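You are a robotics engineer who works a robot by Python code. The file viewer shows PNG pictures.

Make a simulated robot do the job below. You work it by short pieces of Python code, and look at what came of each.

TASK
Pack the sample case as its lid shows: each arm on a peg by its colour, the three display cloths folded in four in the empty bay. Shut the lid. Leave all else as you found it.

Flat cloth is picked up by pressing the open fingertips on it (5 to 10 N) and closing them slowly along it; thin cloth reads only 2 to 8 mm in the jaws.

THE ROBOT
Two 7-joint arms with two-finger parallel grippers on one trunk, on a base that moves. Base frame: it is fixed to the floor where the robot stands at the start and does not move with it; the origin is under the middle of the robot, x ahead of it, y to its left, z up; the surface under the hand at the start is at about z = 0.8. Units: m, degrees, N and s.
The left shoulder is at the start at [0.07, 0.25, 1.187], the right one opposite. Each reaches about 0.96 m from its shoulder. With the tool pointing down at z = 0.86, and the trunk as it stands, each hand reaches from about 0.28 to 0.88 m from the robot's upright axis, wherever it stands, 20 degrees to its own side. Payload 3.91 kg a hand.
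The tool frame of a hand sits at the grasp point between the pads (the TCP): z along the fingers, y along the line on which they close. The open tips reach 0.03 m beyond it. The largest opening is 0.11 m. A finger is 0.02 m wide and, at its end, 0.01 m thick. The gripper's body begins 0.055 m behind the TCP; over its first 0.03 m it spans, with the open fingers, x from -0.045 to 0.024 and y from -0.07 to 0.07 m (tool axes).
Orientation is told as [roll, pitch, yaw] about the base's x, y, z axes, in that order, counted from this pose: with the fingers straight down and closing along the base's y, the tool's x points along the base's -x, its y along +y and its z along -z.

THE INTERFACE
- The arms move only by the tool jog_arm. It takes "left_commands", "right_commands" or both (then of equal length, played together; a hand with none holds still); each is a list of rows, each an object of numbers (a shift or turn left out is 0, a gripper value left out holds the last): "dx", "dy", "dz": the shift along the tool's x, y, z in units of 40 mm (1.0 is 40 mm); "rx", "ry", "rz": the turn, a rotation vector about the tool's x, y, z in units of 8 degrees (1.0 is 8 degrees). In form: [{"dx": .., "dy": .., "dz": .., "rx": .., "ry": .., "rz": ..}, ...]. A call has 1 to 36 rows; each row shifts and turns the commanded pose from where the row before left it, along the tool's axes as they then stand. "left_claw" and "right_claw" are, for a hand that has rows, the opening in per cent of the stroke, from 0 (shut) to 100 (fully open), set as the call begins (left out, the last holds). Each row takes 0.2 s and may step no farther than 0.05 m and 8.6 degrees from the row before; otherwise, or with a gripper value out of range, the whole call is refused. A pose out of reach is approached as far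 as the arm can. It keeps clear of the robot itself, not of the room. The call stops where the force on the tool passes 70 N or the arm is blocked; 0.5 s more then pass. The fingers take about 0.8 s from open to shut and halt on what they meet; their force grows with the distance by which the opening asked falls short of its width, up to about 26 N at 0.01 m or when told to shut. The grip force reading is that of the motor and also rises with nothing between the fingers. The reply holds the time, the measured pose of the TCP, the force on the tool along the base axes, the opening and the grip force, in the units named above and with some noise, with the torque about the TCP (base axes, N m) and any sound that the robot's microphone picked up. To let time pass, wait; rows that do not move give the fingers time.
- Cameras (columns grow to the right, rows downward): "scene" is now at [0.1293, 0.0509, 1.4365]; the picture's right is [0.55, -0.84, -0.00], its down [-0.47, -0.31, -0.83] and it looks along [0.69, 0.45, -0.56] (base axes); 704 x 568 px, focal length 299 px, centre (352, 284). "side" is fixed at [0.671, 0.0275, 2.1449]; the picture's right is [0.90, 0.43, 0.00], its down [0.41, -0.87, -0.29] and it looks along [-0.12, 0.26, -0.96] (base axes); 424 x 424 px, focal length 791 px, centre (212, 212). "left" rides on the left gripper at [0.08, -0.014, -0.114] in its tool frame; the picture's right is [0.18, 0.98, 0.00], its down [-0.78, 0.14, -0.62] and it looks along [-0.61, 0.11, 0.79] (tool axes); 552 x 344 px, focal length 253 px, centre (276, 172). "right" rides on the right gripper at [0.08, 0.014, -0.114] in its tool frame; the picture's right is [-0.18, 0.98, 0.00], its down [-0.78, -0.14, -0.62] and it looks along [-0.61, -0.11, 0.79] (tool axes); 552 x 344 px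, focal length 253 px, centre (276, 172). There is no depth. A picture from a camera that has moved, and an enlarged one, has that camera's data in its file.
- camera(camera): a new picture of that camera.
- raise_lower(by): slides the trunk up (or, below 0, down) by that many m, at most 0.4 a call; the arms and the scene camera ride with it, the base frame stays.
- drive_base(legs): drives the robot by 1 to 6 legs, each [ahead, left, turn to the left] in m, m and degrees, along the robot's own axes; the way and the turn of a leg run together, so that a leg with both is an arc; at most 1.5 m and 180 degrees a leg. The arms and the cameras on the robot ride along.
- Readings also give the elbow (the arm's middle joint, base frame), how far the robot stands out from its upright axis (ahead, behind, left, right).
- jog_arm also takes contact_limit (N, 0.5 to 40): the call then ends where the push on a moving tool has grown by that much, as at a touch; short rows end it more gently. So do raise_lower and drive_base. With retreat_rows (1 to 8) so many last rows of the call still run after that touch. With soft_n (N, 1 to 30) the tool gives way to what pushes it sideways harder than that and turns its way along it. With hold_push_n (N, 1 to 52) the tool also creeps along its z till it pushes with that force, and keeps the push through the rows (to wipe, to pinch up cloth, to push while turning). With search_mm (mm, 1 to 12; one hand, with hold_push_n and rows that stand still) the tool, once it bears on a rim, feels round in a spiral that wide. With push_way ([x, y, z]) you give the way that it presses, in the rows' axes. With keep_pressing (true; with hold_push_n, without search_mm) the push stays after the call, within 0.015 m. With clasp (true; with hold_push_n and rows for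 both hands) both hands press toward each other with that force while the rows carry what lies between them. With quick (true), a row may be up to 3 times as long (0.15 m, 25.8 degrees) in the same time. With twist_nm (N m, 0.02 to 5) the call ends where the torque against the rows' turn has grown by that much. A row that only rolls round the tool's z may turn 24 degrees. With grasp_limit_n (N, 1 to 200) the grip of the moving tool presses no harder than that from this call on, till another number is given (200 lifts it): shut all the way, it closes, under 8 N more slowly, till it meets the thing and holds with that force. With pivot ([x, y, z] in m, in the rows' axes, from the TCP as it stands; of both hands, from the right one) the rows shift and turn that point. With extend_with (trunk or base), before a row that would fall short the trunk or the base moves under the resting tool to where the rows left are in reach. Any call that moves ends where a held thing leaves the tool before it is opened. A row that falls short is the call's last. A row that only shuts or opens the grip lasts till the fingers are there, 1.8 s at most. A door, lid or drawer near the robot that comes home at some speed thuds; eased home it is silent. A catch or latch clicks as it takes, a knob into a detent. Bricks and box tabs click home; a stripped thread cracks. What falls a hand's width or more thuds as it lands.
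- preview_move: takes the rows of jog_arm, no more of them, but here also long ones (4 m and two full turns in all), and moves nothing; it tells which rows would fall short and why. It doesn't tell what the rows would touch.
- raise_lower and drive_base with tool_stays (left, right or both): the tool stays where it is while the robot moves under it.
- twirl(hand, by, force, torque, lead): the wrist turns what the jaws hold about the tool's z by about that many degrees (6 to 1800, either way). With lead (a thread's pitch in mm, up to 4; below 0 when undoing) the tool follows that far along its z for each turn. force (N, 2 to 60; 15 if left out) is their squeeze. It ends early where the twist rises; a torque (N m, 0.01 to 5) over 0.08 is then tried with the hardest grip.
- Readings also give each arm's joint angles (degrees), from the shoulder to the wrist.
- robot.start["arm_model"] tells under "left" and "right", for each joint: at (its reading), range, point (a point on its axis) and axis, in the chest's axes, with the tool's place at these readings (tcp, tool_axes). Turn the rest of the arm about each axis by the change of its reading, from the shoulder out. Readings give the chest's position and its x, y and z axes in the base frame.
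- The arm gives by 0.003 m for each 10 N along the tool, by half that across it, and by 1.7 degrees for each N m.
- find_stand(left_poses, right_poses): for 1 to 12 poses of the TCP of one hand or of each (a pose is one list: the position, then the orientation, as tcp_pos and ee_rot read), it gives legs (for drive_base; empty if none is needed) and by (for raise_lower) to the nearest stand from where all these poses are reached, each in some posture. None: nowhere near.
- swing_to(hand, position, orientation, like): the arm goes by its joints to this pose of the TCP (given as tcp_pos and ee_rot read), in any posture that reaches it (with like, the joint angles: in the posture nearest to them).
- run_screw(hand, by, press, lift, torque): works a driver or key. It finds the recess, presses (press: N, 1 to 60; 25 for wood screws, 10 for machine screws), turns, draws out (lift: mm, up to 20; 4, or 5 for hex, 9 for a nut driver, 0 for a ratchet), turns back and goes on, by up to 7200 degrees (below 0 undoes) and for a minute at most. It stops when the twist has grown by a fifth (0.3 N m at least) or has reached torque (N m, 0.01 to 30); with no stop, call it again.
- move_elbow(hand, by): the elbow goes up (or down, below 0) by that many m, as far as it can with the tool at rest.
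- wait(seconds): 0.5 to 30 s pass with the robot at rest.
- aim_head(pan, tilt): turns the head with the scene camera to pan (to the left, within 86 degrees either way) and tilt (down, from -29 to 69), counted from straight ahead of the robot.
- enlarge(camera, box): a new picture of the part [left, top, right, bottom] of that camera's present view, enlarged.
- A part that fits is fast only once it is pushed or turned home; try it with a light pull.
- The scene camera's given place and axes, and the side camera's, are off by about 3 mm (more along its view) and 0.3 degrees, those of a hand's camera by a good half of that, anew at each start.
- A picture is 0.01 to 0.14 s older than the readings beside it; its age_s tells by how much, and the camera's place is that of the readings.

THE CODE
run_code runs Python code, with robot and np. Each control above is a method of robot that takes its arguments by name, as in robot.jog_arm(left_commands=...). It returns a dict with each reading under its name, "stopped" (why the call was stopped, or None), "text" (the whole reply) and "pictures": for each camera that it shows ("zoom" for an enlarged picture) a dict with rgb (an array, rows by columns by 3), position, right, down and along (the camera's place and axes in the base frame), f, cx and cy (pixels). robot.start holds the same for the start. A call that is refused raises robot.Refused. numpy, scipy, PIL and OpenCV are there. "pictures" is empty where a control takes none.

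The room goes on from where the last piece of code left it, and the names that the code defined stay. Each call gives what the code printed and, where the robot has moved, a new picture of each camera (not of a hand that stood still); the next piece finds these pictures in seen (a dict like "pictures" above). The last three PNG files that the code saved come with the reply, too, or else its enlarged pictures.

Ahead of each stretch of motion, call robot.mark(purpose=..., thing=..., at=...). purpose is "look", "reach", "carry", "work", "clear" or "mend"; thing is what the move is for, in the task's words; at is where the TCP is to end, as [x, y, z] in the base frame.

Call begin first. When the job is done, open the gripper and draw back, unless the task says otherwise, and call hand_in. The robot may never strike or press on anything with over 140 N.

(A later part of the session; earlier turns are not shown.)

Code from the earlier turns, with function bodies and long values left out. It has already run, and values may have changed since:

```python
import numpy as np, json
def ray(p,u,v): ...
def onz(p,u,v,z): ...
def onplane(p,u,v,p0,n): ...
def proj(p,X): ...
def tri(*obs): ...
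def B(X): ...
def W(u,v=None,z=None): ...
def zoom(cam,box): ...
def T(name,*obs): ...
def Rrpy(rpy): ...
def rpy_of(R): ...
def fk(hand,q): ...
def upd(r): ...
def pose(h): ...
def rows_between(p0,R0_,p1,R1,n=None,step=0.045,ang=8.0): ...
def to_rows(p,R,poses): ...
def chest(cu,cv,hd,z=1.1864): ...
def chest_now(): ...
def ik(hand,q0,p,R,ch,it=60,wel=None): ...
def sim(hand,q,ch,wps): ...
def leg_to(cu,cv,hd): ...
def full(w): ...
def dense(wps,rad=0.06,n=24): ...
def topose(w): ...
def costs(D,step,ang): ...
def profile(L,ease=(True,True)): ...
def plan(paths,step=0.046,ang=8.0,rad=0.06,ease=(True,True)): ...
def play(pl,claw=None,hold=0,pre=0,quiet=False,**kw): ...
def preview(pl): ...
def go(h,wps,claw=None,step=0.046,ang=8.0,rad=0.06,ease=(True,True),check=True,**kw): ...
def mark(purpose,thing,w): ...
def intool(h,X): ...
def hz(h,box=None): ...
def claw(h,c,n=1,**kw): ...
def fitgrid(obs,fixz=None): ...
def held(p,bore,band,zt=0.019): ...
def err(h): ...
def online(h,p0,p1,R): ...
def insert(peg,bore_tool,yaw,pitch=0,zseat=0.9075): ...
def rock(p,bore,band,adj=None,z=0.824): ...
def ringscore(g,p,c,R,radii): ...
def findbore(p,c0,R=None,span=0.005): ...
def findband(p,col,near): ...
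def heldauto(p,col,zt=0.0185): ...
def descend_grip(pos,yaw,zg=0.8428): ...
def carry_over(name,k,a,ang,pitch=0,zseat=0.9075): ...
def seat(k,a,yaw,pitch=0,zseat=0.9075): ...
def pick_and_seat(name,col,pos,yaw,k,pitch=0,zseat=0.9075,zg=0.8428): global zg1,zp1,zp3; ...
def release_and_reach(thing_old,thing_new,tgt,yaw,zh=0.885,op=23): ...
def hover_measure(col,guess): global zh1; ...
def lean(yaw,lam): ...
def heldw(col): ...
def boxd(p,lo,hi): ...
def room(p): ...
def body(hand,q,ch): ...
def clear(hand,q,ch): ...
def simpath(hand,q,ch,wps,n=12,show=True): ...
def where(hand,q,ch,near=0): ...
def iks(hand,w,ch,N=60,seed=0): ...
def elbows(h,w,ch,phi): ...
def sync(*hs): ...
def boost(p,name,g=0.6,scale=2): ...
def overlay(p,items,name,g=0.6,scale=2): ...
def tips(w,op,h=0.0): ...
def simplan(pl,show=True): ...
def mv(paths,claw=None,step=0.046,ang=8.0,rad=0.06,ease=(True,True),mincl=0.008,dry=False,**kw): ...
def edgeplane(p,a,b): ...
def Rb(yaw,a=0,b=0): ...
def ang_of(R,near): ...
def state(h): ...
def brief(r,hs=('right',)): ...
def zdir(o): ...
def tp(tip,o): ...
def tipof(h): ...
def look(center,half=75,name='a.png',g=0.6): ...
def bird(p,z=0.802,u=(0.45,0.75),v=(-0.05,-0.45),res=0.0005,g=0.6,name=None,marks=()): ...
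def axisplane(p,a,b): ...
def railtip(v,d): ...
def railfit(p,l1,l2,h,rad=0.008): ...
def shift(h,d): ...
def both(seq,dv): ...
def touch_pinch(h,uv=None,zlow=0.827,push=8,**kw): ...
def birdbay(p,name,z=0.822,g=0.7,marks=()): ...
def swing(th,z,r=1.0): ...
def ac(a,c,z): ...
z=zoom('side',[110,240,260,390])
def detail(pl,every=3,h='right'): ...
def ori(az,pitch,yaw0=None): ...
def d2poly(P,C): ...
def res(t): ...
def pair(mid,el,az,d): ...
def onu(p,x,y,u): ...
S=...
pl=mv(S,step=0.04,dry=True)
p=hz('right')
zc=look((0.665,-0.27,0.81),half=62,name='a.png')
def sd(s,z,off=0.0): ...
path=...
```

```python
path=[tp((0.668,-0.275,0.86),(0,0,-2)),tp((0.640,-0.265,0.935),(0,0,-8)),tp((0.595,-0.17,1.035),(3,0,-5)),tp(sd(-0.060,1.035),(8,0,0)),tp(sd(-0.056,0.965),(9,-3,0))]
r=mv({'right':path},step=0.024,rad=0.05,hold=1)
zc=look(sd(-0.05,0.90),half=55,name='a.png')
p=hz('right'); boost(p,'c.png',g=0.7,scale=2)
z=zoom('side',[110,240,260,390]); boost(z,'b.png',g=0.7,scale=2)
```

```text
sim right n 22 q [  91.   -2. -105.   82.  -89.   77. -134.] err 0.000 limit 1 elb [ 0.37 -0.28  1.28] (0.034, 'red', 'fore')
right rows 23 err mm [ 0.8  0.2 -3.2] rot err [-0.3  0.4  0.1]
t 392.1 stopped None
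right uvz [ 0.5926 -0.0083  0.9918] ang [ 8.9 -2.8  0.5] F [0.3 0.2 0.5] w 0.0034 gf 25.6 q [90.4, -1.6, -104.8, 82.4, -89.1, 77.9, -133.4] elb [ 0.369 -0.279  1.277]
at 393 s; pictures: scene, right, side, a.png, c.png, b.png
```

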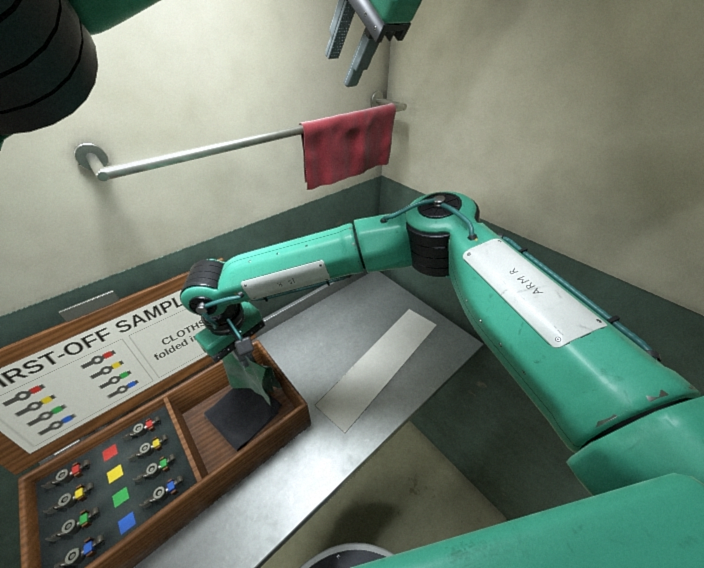

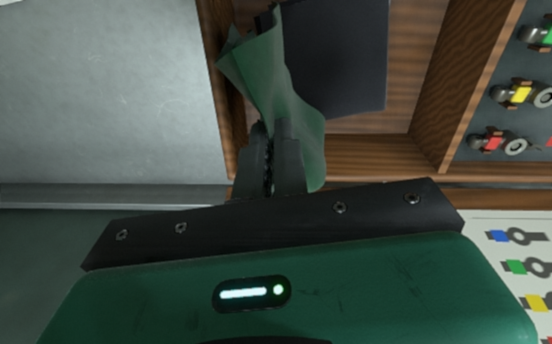

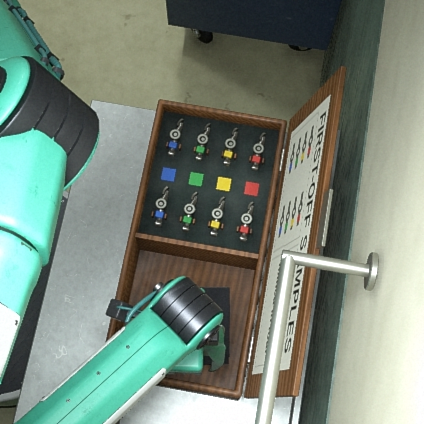

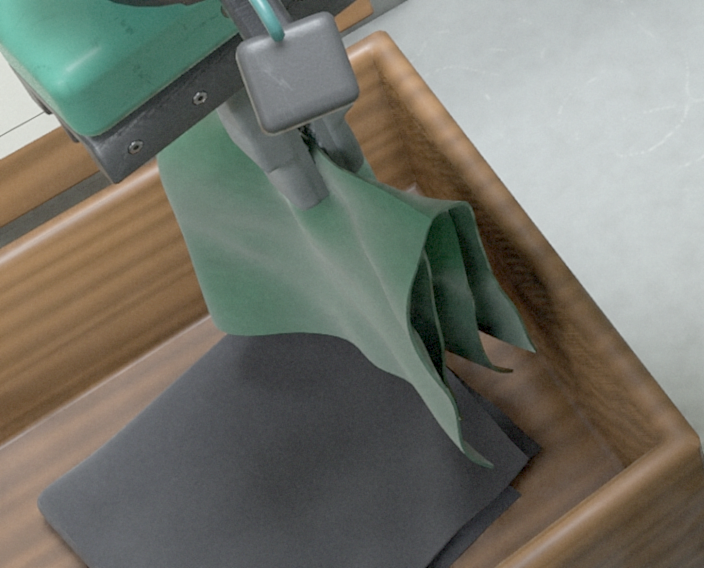

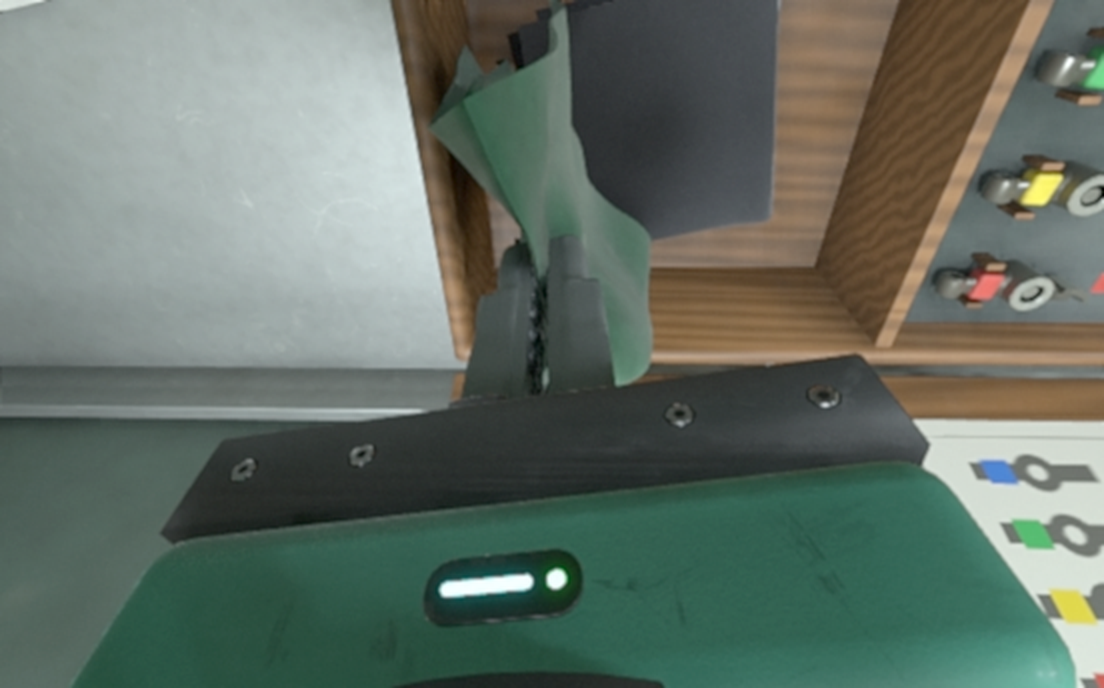

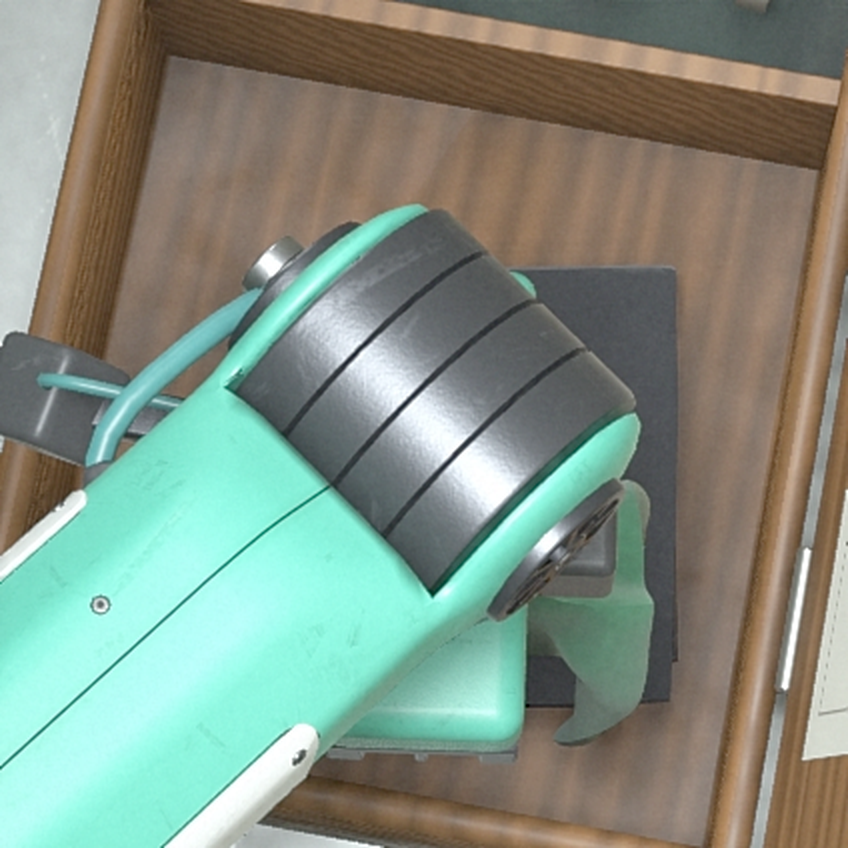

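```python
T('lead back',(zc,220,330),(p,650/2,237/2))
T('lead back side',(zc,220,330),(z,632/2,482/2))
T('trail front',(zc,535,352),(p,467/2,47/2))
T('mid front',(zc,512,372),(p,507/2,62/2))
T('lead front',(zc,492,465),(p,557/2,0))
T('spine back',(zc,160,155),(p,635/2,378/2))
print(tipof('right'))
for zz in(0.86,0.88): print(B(onz(z,565/2,742/2,zz)))
Sd=robot.camera(camera='side')['pictures']['side']
for x,y in ((154,288),(229,288),(229,362),(157,366)): print(B(onz(Sd,x,y,0.815)))
```

```text
lead back [0.5978 0.1949 0.8648] [0.6277 0.0369 0.8648] [0.0007 0.0007]
lead back side [0.6035 0.202  0.8577] [0.635  0.0423 0.8577] [0.0053 0.0053]
trail front [0.5335 0.0933 0.8752] [ 0.5397 -0.0452  0.8752] [0.0004 0.0004]
mid front [0.5386 0.1056 0.8583] [ 0.5477 -0.0346  0.8583] [0.0024 0.0024]
lead front [0.5119 0.1214 0.8511] [ 0.526  -0.0125  0.8511] [0.0022 0.0022]
spine back [0.6346 0.1939 0.9306] [0.663  0.0266 0.9306] [0.002 0.002]
[ 0.5923 -0.0098  0.9618]
[ 0.6311 -0.0287  0.86  ]
[ 0.6315 -0.0305  0.88  ]
[0.5105 0.095  0.815 ]
[0.6362 0.1186 0.815 ]
[ 0.6585 -0.004   0.815 ]
[ 0.5424 -0.0325  0.815 ]
at 393 s; pictures: none, as the robot has not moved
```

```python
r=mv({'right':[tp((0.596,-0.018,0.940),(4,-5,0)),tp((0.598,-0.046,0.934),(0,-8,0))]},step=0.012,rad=0.012,mincl=0.0,hold=1)
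zc=look(sd(-0.06,0.87),half=50,name='a.png')
p=hz('right'); boost(p,'c.png',g=0.7,scale=2)
z=zoom('side',[110,260,260,410]); boost(z,'b.png',g=0.7,scale=2)
```

```text
sim right n 6 q [  89.   -2. -109.   80.  -92.   78. -126.] err 0.000 limit 21 elb [ 0.37 -0.28  1.27] (0.07, 'lid', 'motor')
right rows 7 err mm [ 0.3  0.2 -2.5] rot err [-0.2  0.4 -0.4]
t 394.3 stopped None
right uvz [ 0.5983 -0.0416  0.9612] ang [ 0.3 -7.8  0.4] F [0.3 0.3 0. ] w 0.0034 gf 25.7 q [89.3, -1.3, -108.6, 80.4, -92.2, 78.1, -126.1] elb [ 0.368 -0.281  1.268]
at 395 s; pictures: scene, right, side, a.png, c.png, b.png
```

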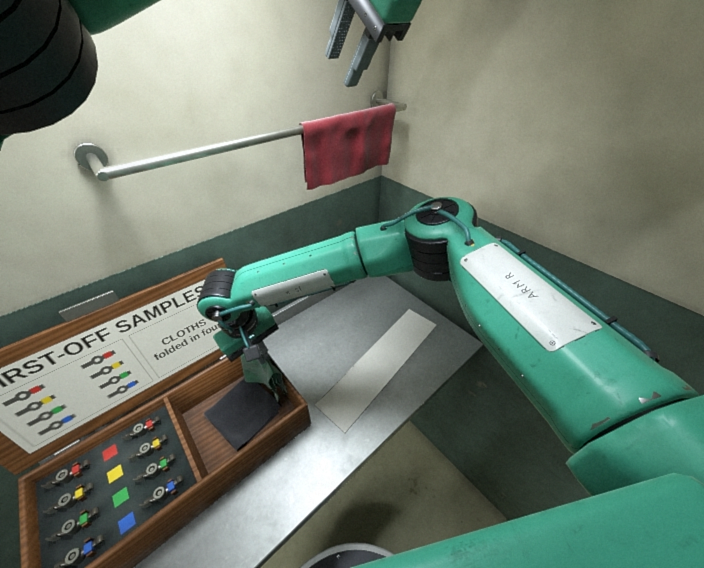

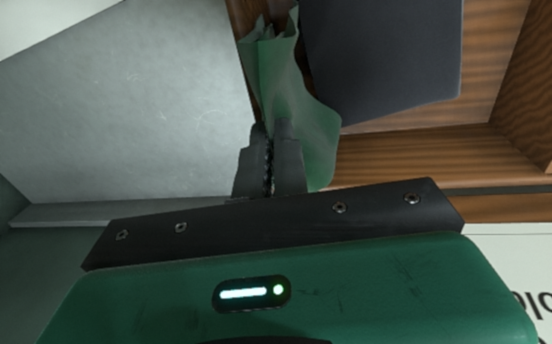

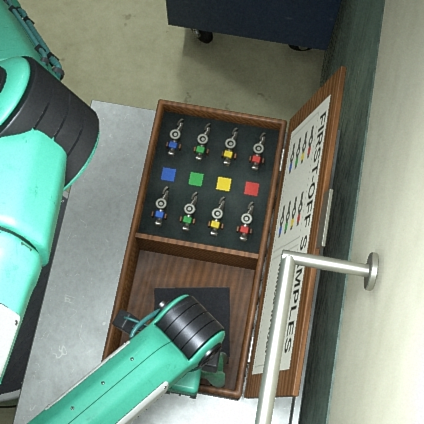

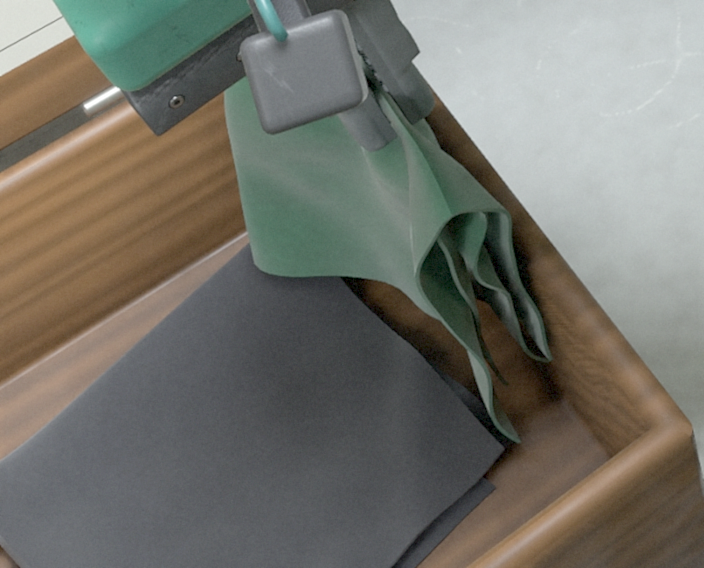

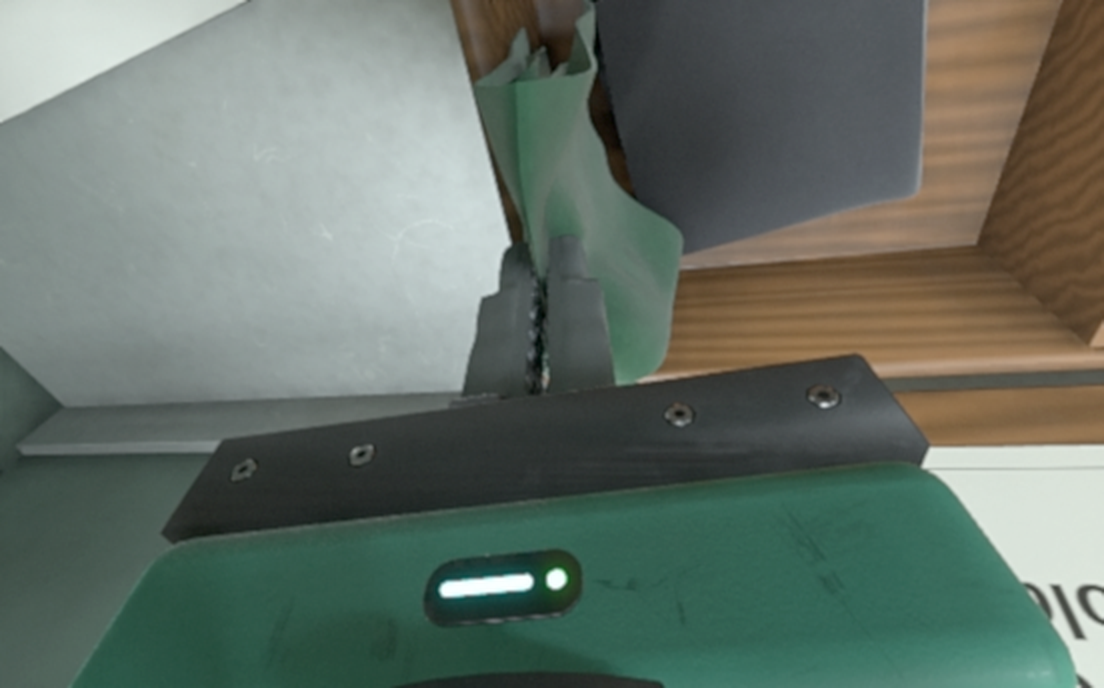

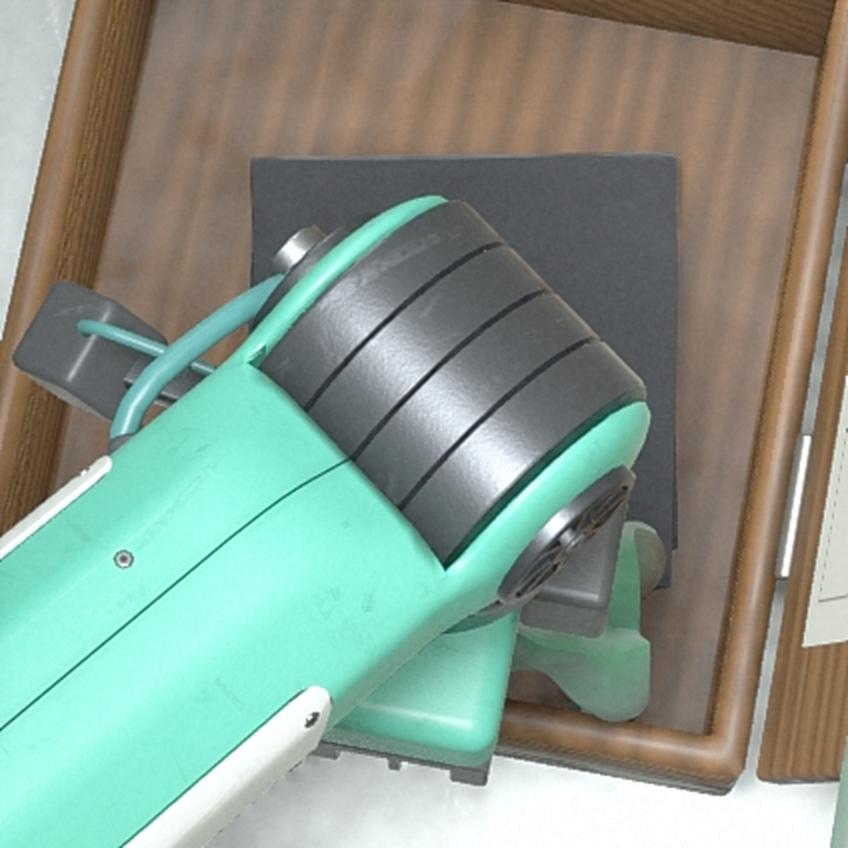

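```python
def sv(X): b=B(X);return round((b[0]-0.582)*-0.174+(b[1]-0.045)*0.985,3),round((b[0]-0.582)*0.985+(b[1]-0.045)*0.174,3)
print(sv(T('lead back',(zc,262,268),(p,682/2,245/2))))
print(sv(T('lead front',(zc,519,442),(p,593/2,2/2))))
print(sv(T('lead mid',(zc,385,283),(p,615/2,183/2))))
print(sv(T('trail front',(zc,549,360),(p,523/2,29/2))))
# divider top
T('div',(p,1096/2,345/2),(z,820/2,-55/2)) if False else None
def barclear(w):
    P,R=topose(full(w));pts=np.array([[x,y,zz] for x in np.linspace(-0.045,0.024,8) for y in np.linspace(-0.056,0.056,29) for zz in(-0.055,-0.07,-0.085)]+[[x,y,zz] for x in(-0.012,0.012) for y in(-0.025,0.025) for zz in np.linspace(-0.055,0.01,8)])
    Q=B(P+pts@R.T)
    return {k:round(float(boxd(Q,*bx).min()),4) for k,bx in dict(div=((0.474,0.153,0.8),(0.675,0.166,0.895)),right=((0.462,-0.067,0.8),(0.686,-0.053,0.895)),front=((0.462,-0.067,0.8),(0.474,0.4,0.895)),back=((0.675,-0.067,0.8),(0.70,0.4,0.905))).items()}
for s_,z_,a_ in ((0.045,0.852,-22),(0.045,0.857,-25),(0.05,0.86,-25),(0.04,0.86,-30),(0.05,0.865,-30),(0.05,0.85,-15)):
    print(s_,z_,a_,barclear(tp(sd(s_,z_),(12,a_,0))))
```

```text
lead back [0.6332 0.1687 0.8143] [0.6552 0.0025 0.8143] [0.0005 0.0005]
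(np.float64(-0.055), np.float64(0.065))
lead front [0.5281 0.1037 0.8138] [ 0.5372 -0.0337  0.8138] [0.0019 0.0019]
(np.float64(-0.07), np.float64(-0.058))
lead mid [0.5986 0.1278 0.8279] [ 0.6115 -0.0283  0.8279] [0.0008 0.0008]
(np.float64(-0.077), np.float64(0.016))
trail front [0.5356 0.0831 0.8456] [ 0.5392 -0.0555  0.8456] [0.0016 0.0016]
(np.float64(-0.092), np.float64(-0.06))
0.045 0.852 -22 {'div': 0.0162, 'right': 0.1248, 'front': 0.0673, 'back': 0.0604}
0.045 0.857 -25 {'div': 0.0153, 'right': 0.1264, 'front': 0.0675, 'back': 0.062}
0.05 0.86 -25 {'div': 0.0115, 'right': 0.1313, 'front': 0.0675, 'back': 0.0642}
0.04 0.86 -30 {'div': 0.0139, 'right': 0.1241, 'front': 0.0673, 'back': 0.0608}
0.05 0.865 -30 {'div': 0.0091, 'right': 0.1339, 'front': 0.0669, 'back': 0.0644}
0.05 0.85 -15 {'div': 0.0182, 'right': 0.1233, 'front': 0.0686, 'back': 0.0602}
at 395 s; pictures: none, as the robot has not moved
```

```python
path=[tp(sd(-0.075,0.917),(2,-9,0)),tp(sd(-0.028,0.903),(7,-15,0)),tp(sd(0.012,0.880),(11,-23,0)),tp(sd(0.040,0.857),(12,-29,0))]
print([barclear(w) for w in path])
r=mv({'right':path},step=0.014,rad=0.02,mincl=-0.02,hold=1)
zc=look(sd(0,0.84),half=50,name='a.png')
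p=hz('right'); boost(p,'c.png',g=0.7,scale=2)
z=zoom('side',[110,240,260,390]); boost(z,'b.png',g=0.7,scale=2)
```

```text
[{'div': 0.1479, 'right': 0.0457, 'front': 0.1146, 'back': 0.0742}, {'div': 0.0922, 'right': 0.0607, 'front': 0.1002, 'back': 0.0768}, {'div': 0.0387, 'right': 0.094, 'front': 0.0839, 'back': 0.0678}, {'div': 0.0122, 'right': 0.1235, 'front': 0.067, 'back': 0.06}]
sim right n 14 q [  66.  -23. -101.   59. -123.  104. -133.] err 0.020 limit 0 elb [ 0.37 -0.12  1.13] (0.004, 'case', 'body')
PREVIEW right hand would fall short: row 12, 13, 14 (row 12: the arm would meet the robot's body; short by 0.005 m and 1.0 degrees; the last pose is in reach with the trunk moved by -0.1 m; with extend_with the robot looks for a place from which the rows are in reach)
Traceback (most recent call last):
  File "code160", line 4, in <module>
    r=mv({'right':path},step=0.014,rad=0.02,mincl=-0.02,hold=1)
  File "code45", line 16, in mv
    if min(c.values())<mincl or 'every row is in reach' not in t: raise RuntimeError('not moved')
                                                                  ^^^^^^^^^^^^^^^^^^^^^^^^^^^^^^^
RuntimeError: not moved
at 395 s; pictures: scene, side
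```

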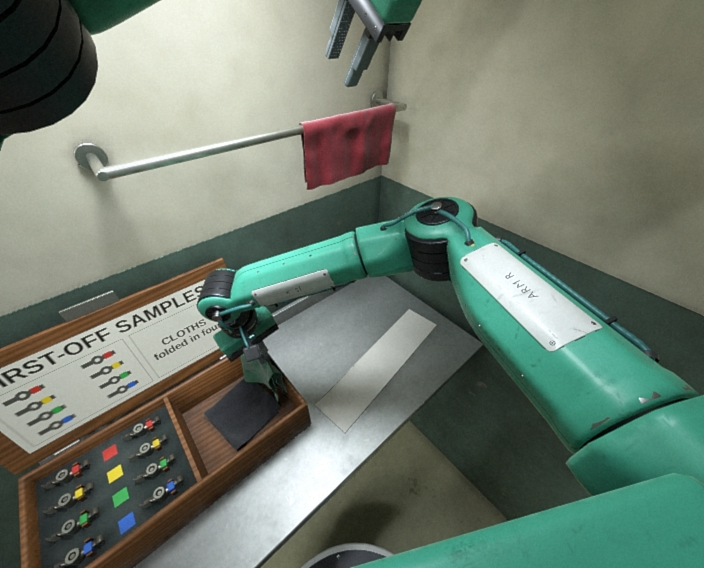

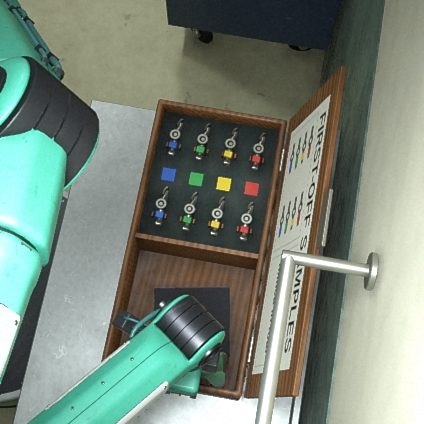

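```python
for a_,b_,z_ in ((-24,0,0.854),(-24,-8,0.854),(-24,8,0.854),(-20,0,0.85),(-18,0,0.848),(-28,-12,0.857)):
    path=[tp(sd(-0.075,0.917),(2,-9,0)),tp(sd(-0.028,0.903),(7,-14,b_/3)),tp(sd(0.012,0.880),(11,a_+4,b_*0.7)),tp(sd(0.041,z_),(12,a_,b_))]
    pl=plan({'right':path},0.014,8,0.02);print(a_,b_,barclear(path[-1])['div'],preview(pl)[:150]);simplan(pl)
```

```text
-24 0 0.0148 right hand would fall short: row 13 (row 13: the arm would meet the robot's body; short by 0.004 m and 0.0 degrees; the last pose is in reach with the
sim right n 14 q [  73.  -23. -108.   62. -111.   94. -129.] err 0.006 limit 0 elb [ 0.39 -0.13  1.17] (0.012, 'case', 'body')
-24 -8 0.0109 every row is in reach
sim right n 14 q [  78.  -23. -115.   69. -110.   87. -121.] err 0.002 limit 0 elb [ 0.4  -0.13  1.2 ] (0.012, 'case', 'body')
-24 8 0.0095 right hand would fall short: row 12, 13, 14 (row 12: the arm would meet the robot's body; short by 0.007 m and 1.0 degrees; the last pose is in reach 
sim right n 14 q [  66.  -23.  -99.   54. -116.  103. -138.] err 0.028 limit 0 elb [ 0.37 -0.12  1.13] (0.005, 'case', 'body')
-20 0 0.0151 every row is in reach
sim right n 14 q [  78.  -23. -114.   64. -101.   86. -128.] err 0.002 limit 0 elb [ 0.39 -0.13  1.2 ] (0.015, 'case', 'body')
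-18 0 0.0154 every row is in reach
sim right n 14 q [  80.  -23. -116.   65.  -98.   82. -128.] err 0.000 limit 0 elb [ 0.4  -0.14  1.21] (0.016, 'case', 'body')
-28 -12 0.0052 every row is in reach
sim right n 14 q [  75.  -23. -113.   70. -119.   93. -119.] err 0.003 limit 0 elb [ 0.39 -0.13  1.18] (0.007, 'case', 'body')
at 395 s; pictures: scene, side
```

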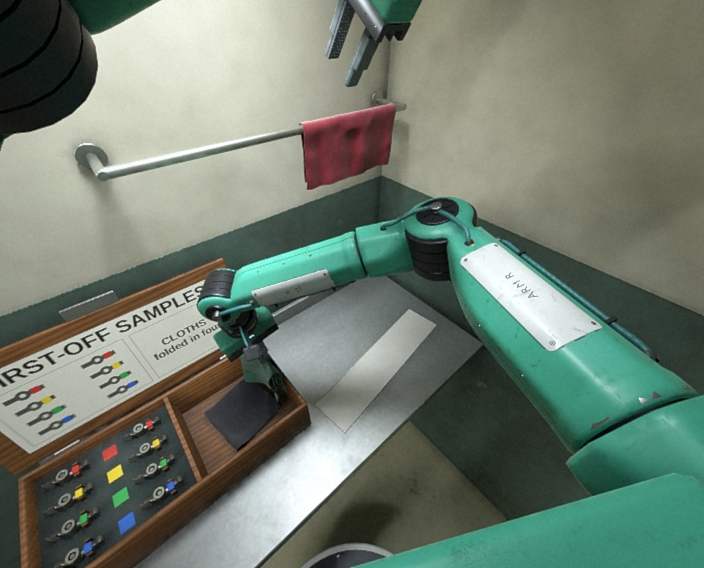

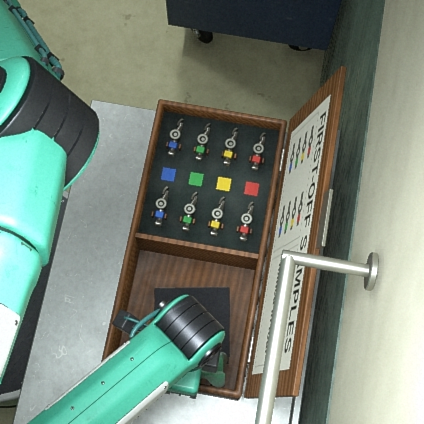

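```python
path=[tp(sd(-0.075,0.917),(2,-9,0)),tp(sd(-0.028,0.903),(7,-14,-2.5)),tp(sd(0.012,0.880),(11,-20,-5)),tp(sd(0.041,0.854),(12,-24,-7))]
r=mv({'right':path},step=0.014,rad=0.02,mincl=0.0,hold=1)
zc=look(sd(0,0.84),half=50,name='a.png')
p=hz('right'); boost(p,'c.png',g=0.7,scale=2)
z=zoom('side',[110,240,260,390]); boost(z,'b.png',g=0.7,scale=2)
```

```text
sim right n 14 q [  77.  -23. -114.   69. -110.   88. -122.] err 0.002 limit 0 elb [ 0.39 -0.13  1.19] (0.012, 'case', 'body')
right rows 15 err mm [ 0.2  0.2 -2.8] rot err [-0.2 -0.  -0.1]
t 399.1 stopped None
right uvz [0.5715 0.0978 0.8784] ang [ 12.1 -23.8  -7. ] F [0.3 0.5 0.7] w 0.0034 gf 26.0 q [75.7, -22.2, -112.6, 69.2, -112.5, 89.2, -122.2] elb [ 0.392 -0.135  1.184]
at 399 s; pictures: scene, right, side, a.png, c.png, b.png
```

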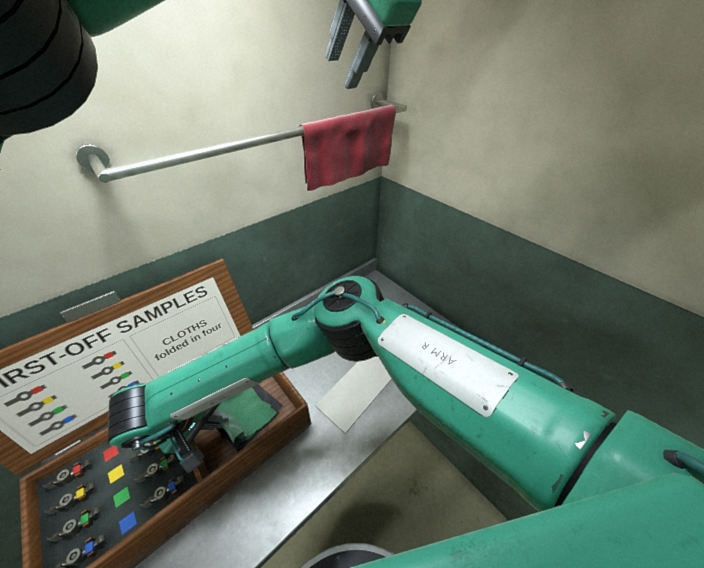

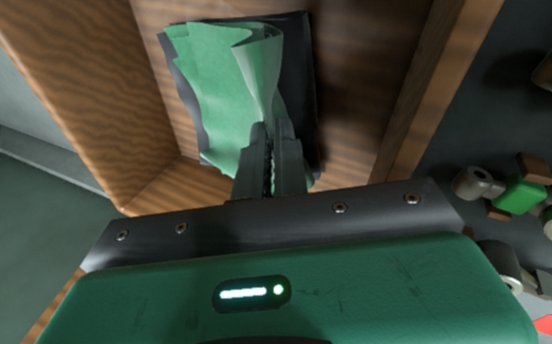

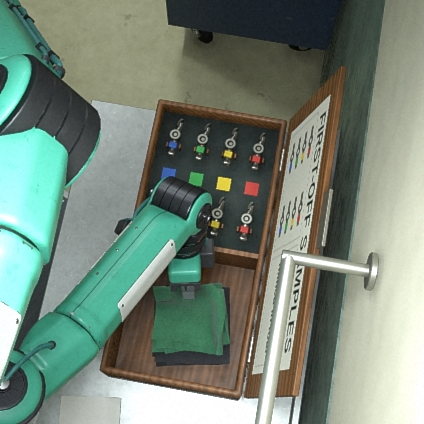

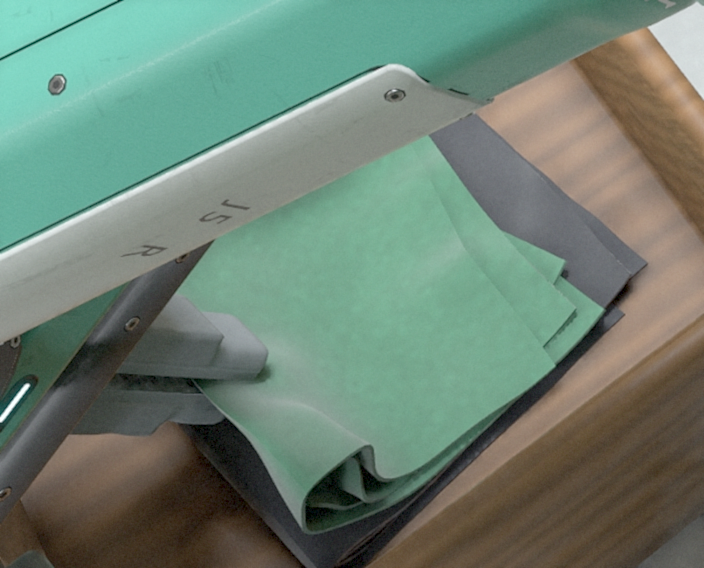

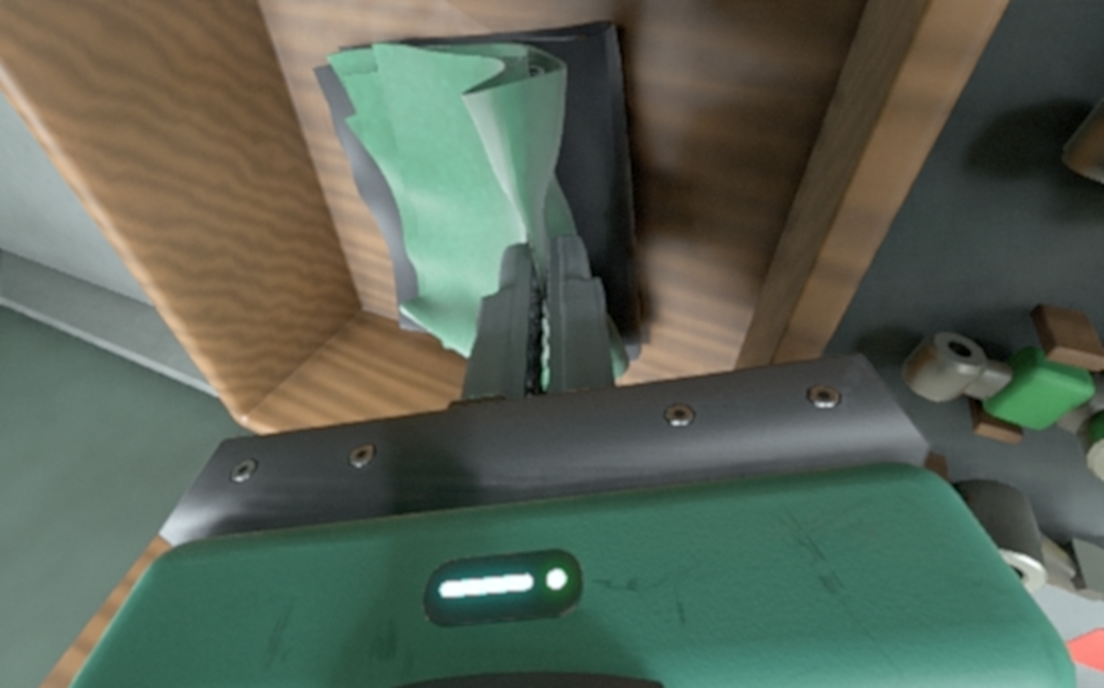

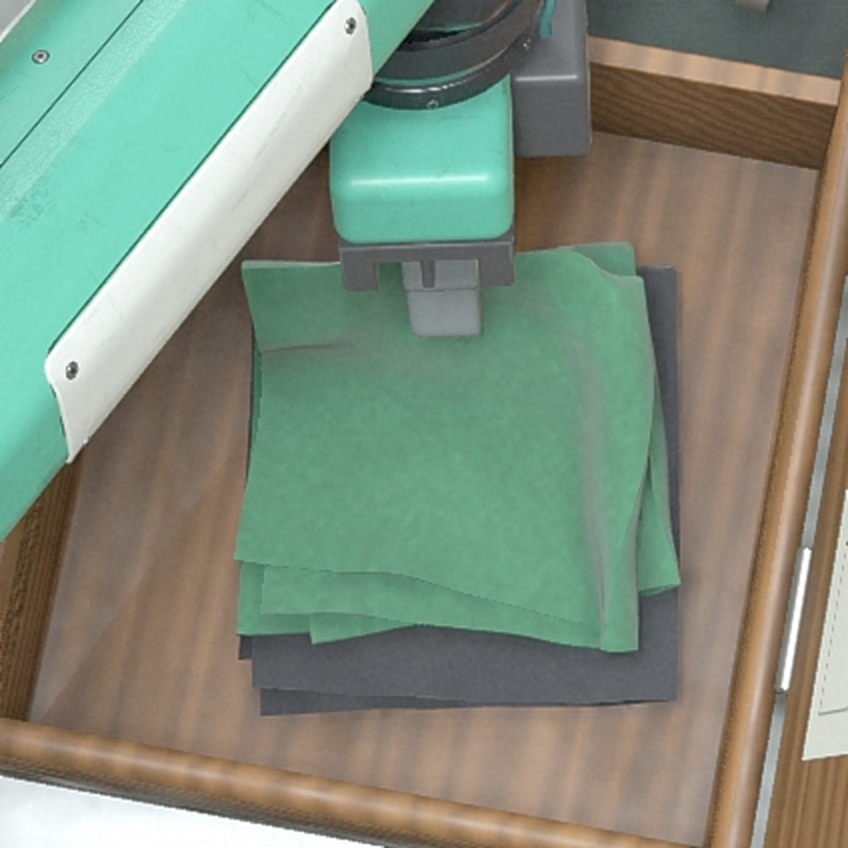

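```python
sync('right'); tr=tipof('right'); o=tuple(state('right')[3:]); zd=zdir(o)
path=[tp(tr-0.012*zd,(12,-23,-7)),tp(tr-0.03*zd+[0,0,0.012],(11,-19,-6)),tp(tr+[0,0.008,0.075],(6,-10,-4))]
mark('clear','green display cloth',path[-1])
print([barclear(w)['div'] for w in path])
r=claw('right',22,n=1)
r=mv({'right':path},step=0.014,rad=0.015,mincl=0.0)
zc=look(sd(0,0.84),half=50,name='a.png')
p=hz('right'); boost(p,'c.png',g=0.7,scale=2)
z=zoom('side',[110,240,260,390]); boost(z,'b.png',g=0.7,scale=2)
```

```text
[0.0179, 0.0241, 0.0557]
t 399.6 stopped None
right uvz [0.571  0.0974 0.8786] ang [ 12.1 -23.8  -6.9] F [0.4 0.4 0.7] w 0.0243 gf 0.1 q [75.8, -22.1, -112.6, 69.4, -112.5, 89.3, -122.2] elb [ 0.392 -0.135  1.185]
sim right n 8 q [  80.  -15. -101.   78. -106.   88. -120.] err 0.000 limit 1 elb [ 0.39 -0.19  1.21] (0.016, 'case', 'body')
right rows 8 err mm [ 0.2  0.2 -0. ] rot err [-0.2  0.4  0.1]
t 402.2 stopped None
right uvz [0.5732 0.0991 0.9556] ang [ 5.9 -9.9 -3.5] F [0.5 0.3 0.2] w 0.0243 gf 0.0 q [80.1, -14.4, -100.8, 78.2, -105.3, 87.6, -119.2] elb [ 0.39  -0.19   1.212]
at 402 s; pictures: scene, right, side, a.png, c.png, b.png
```

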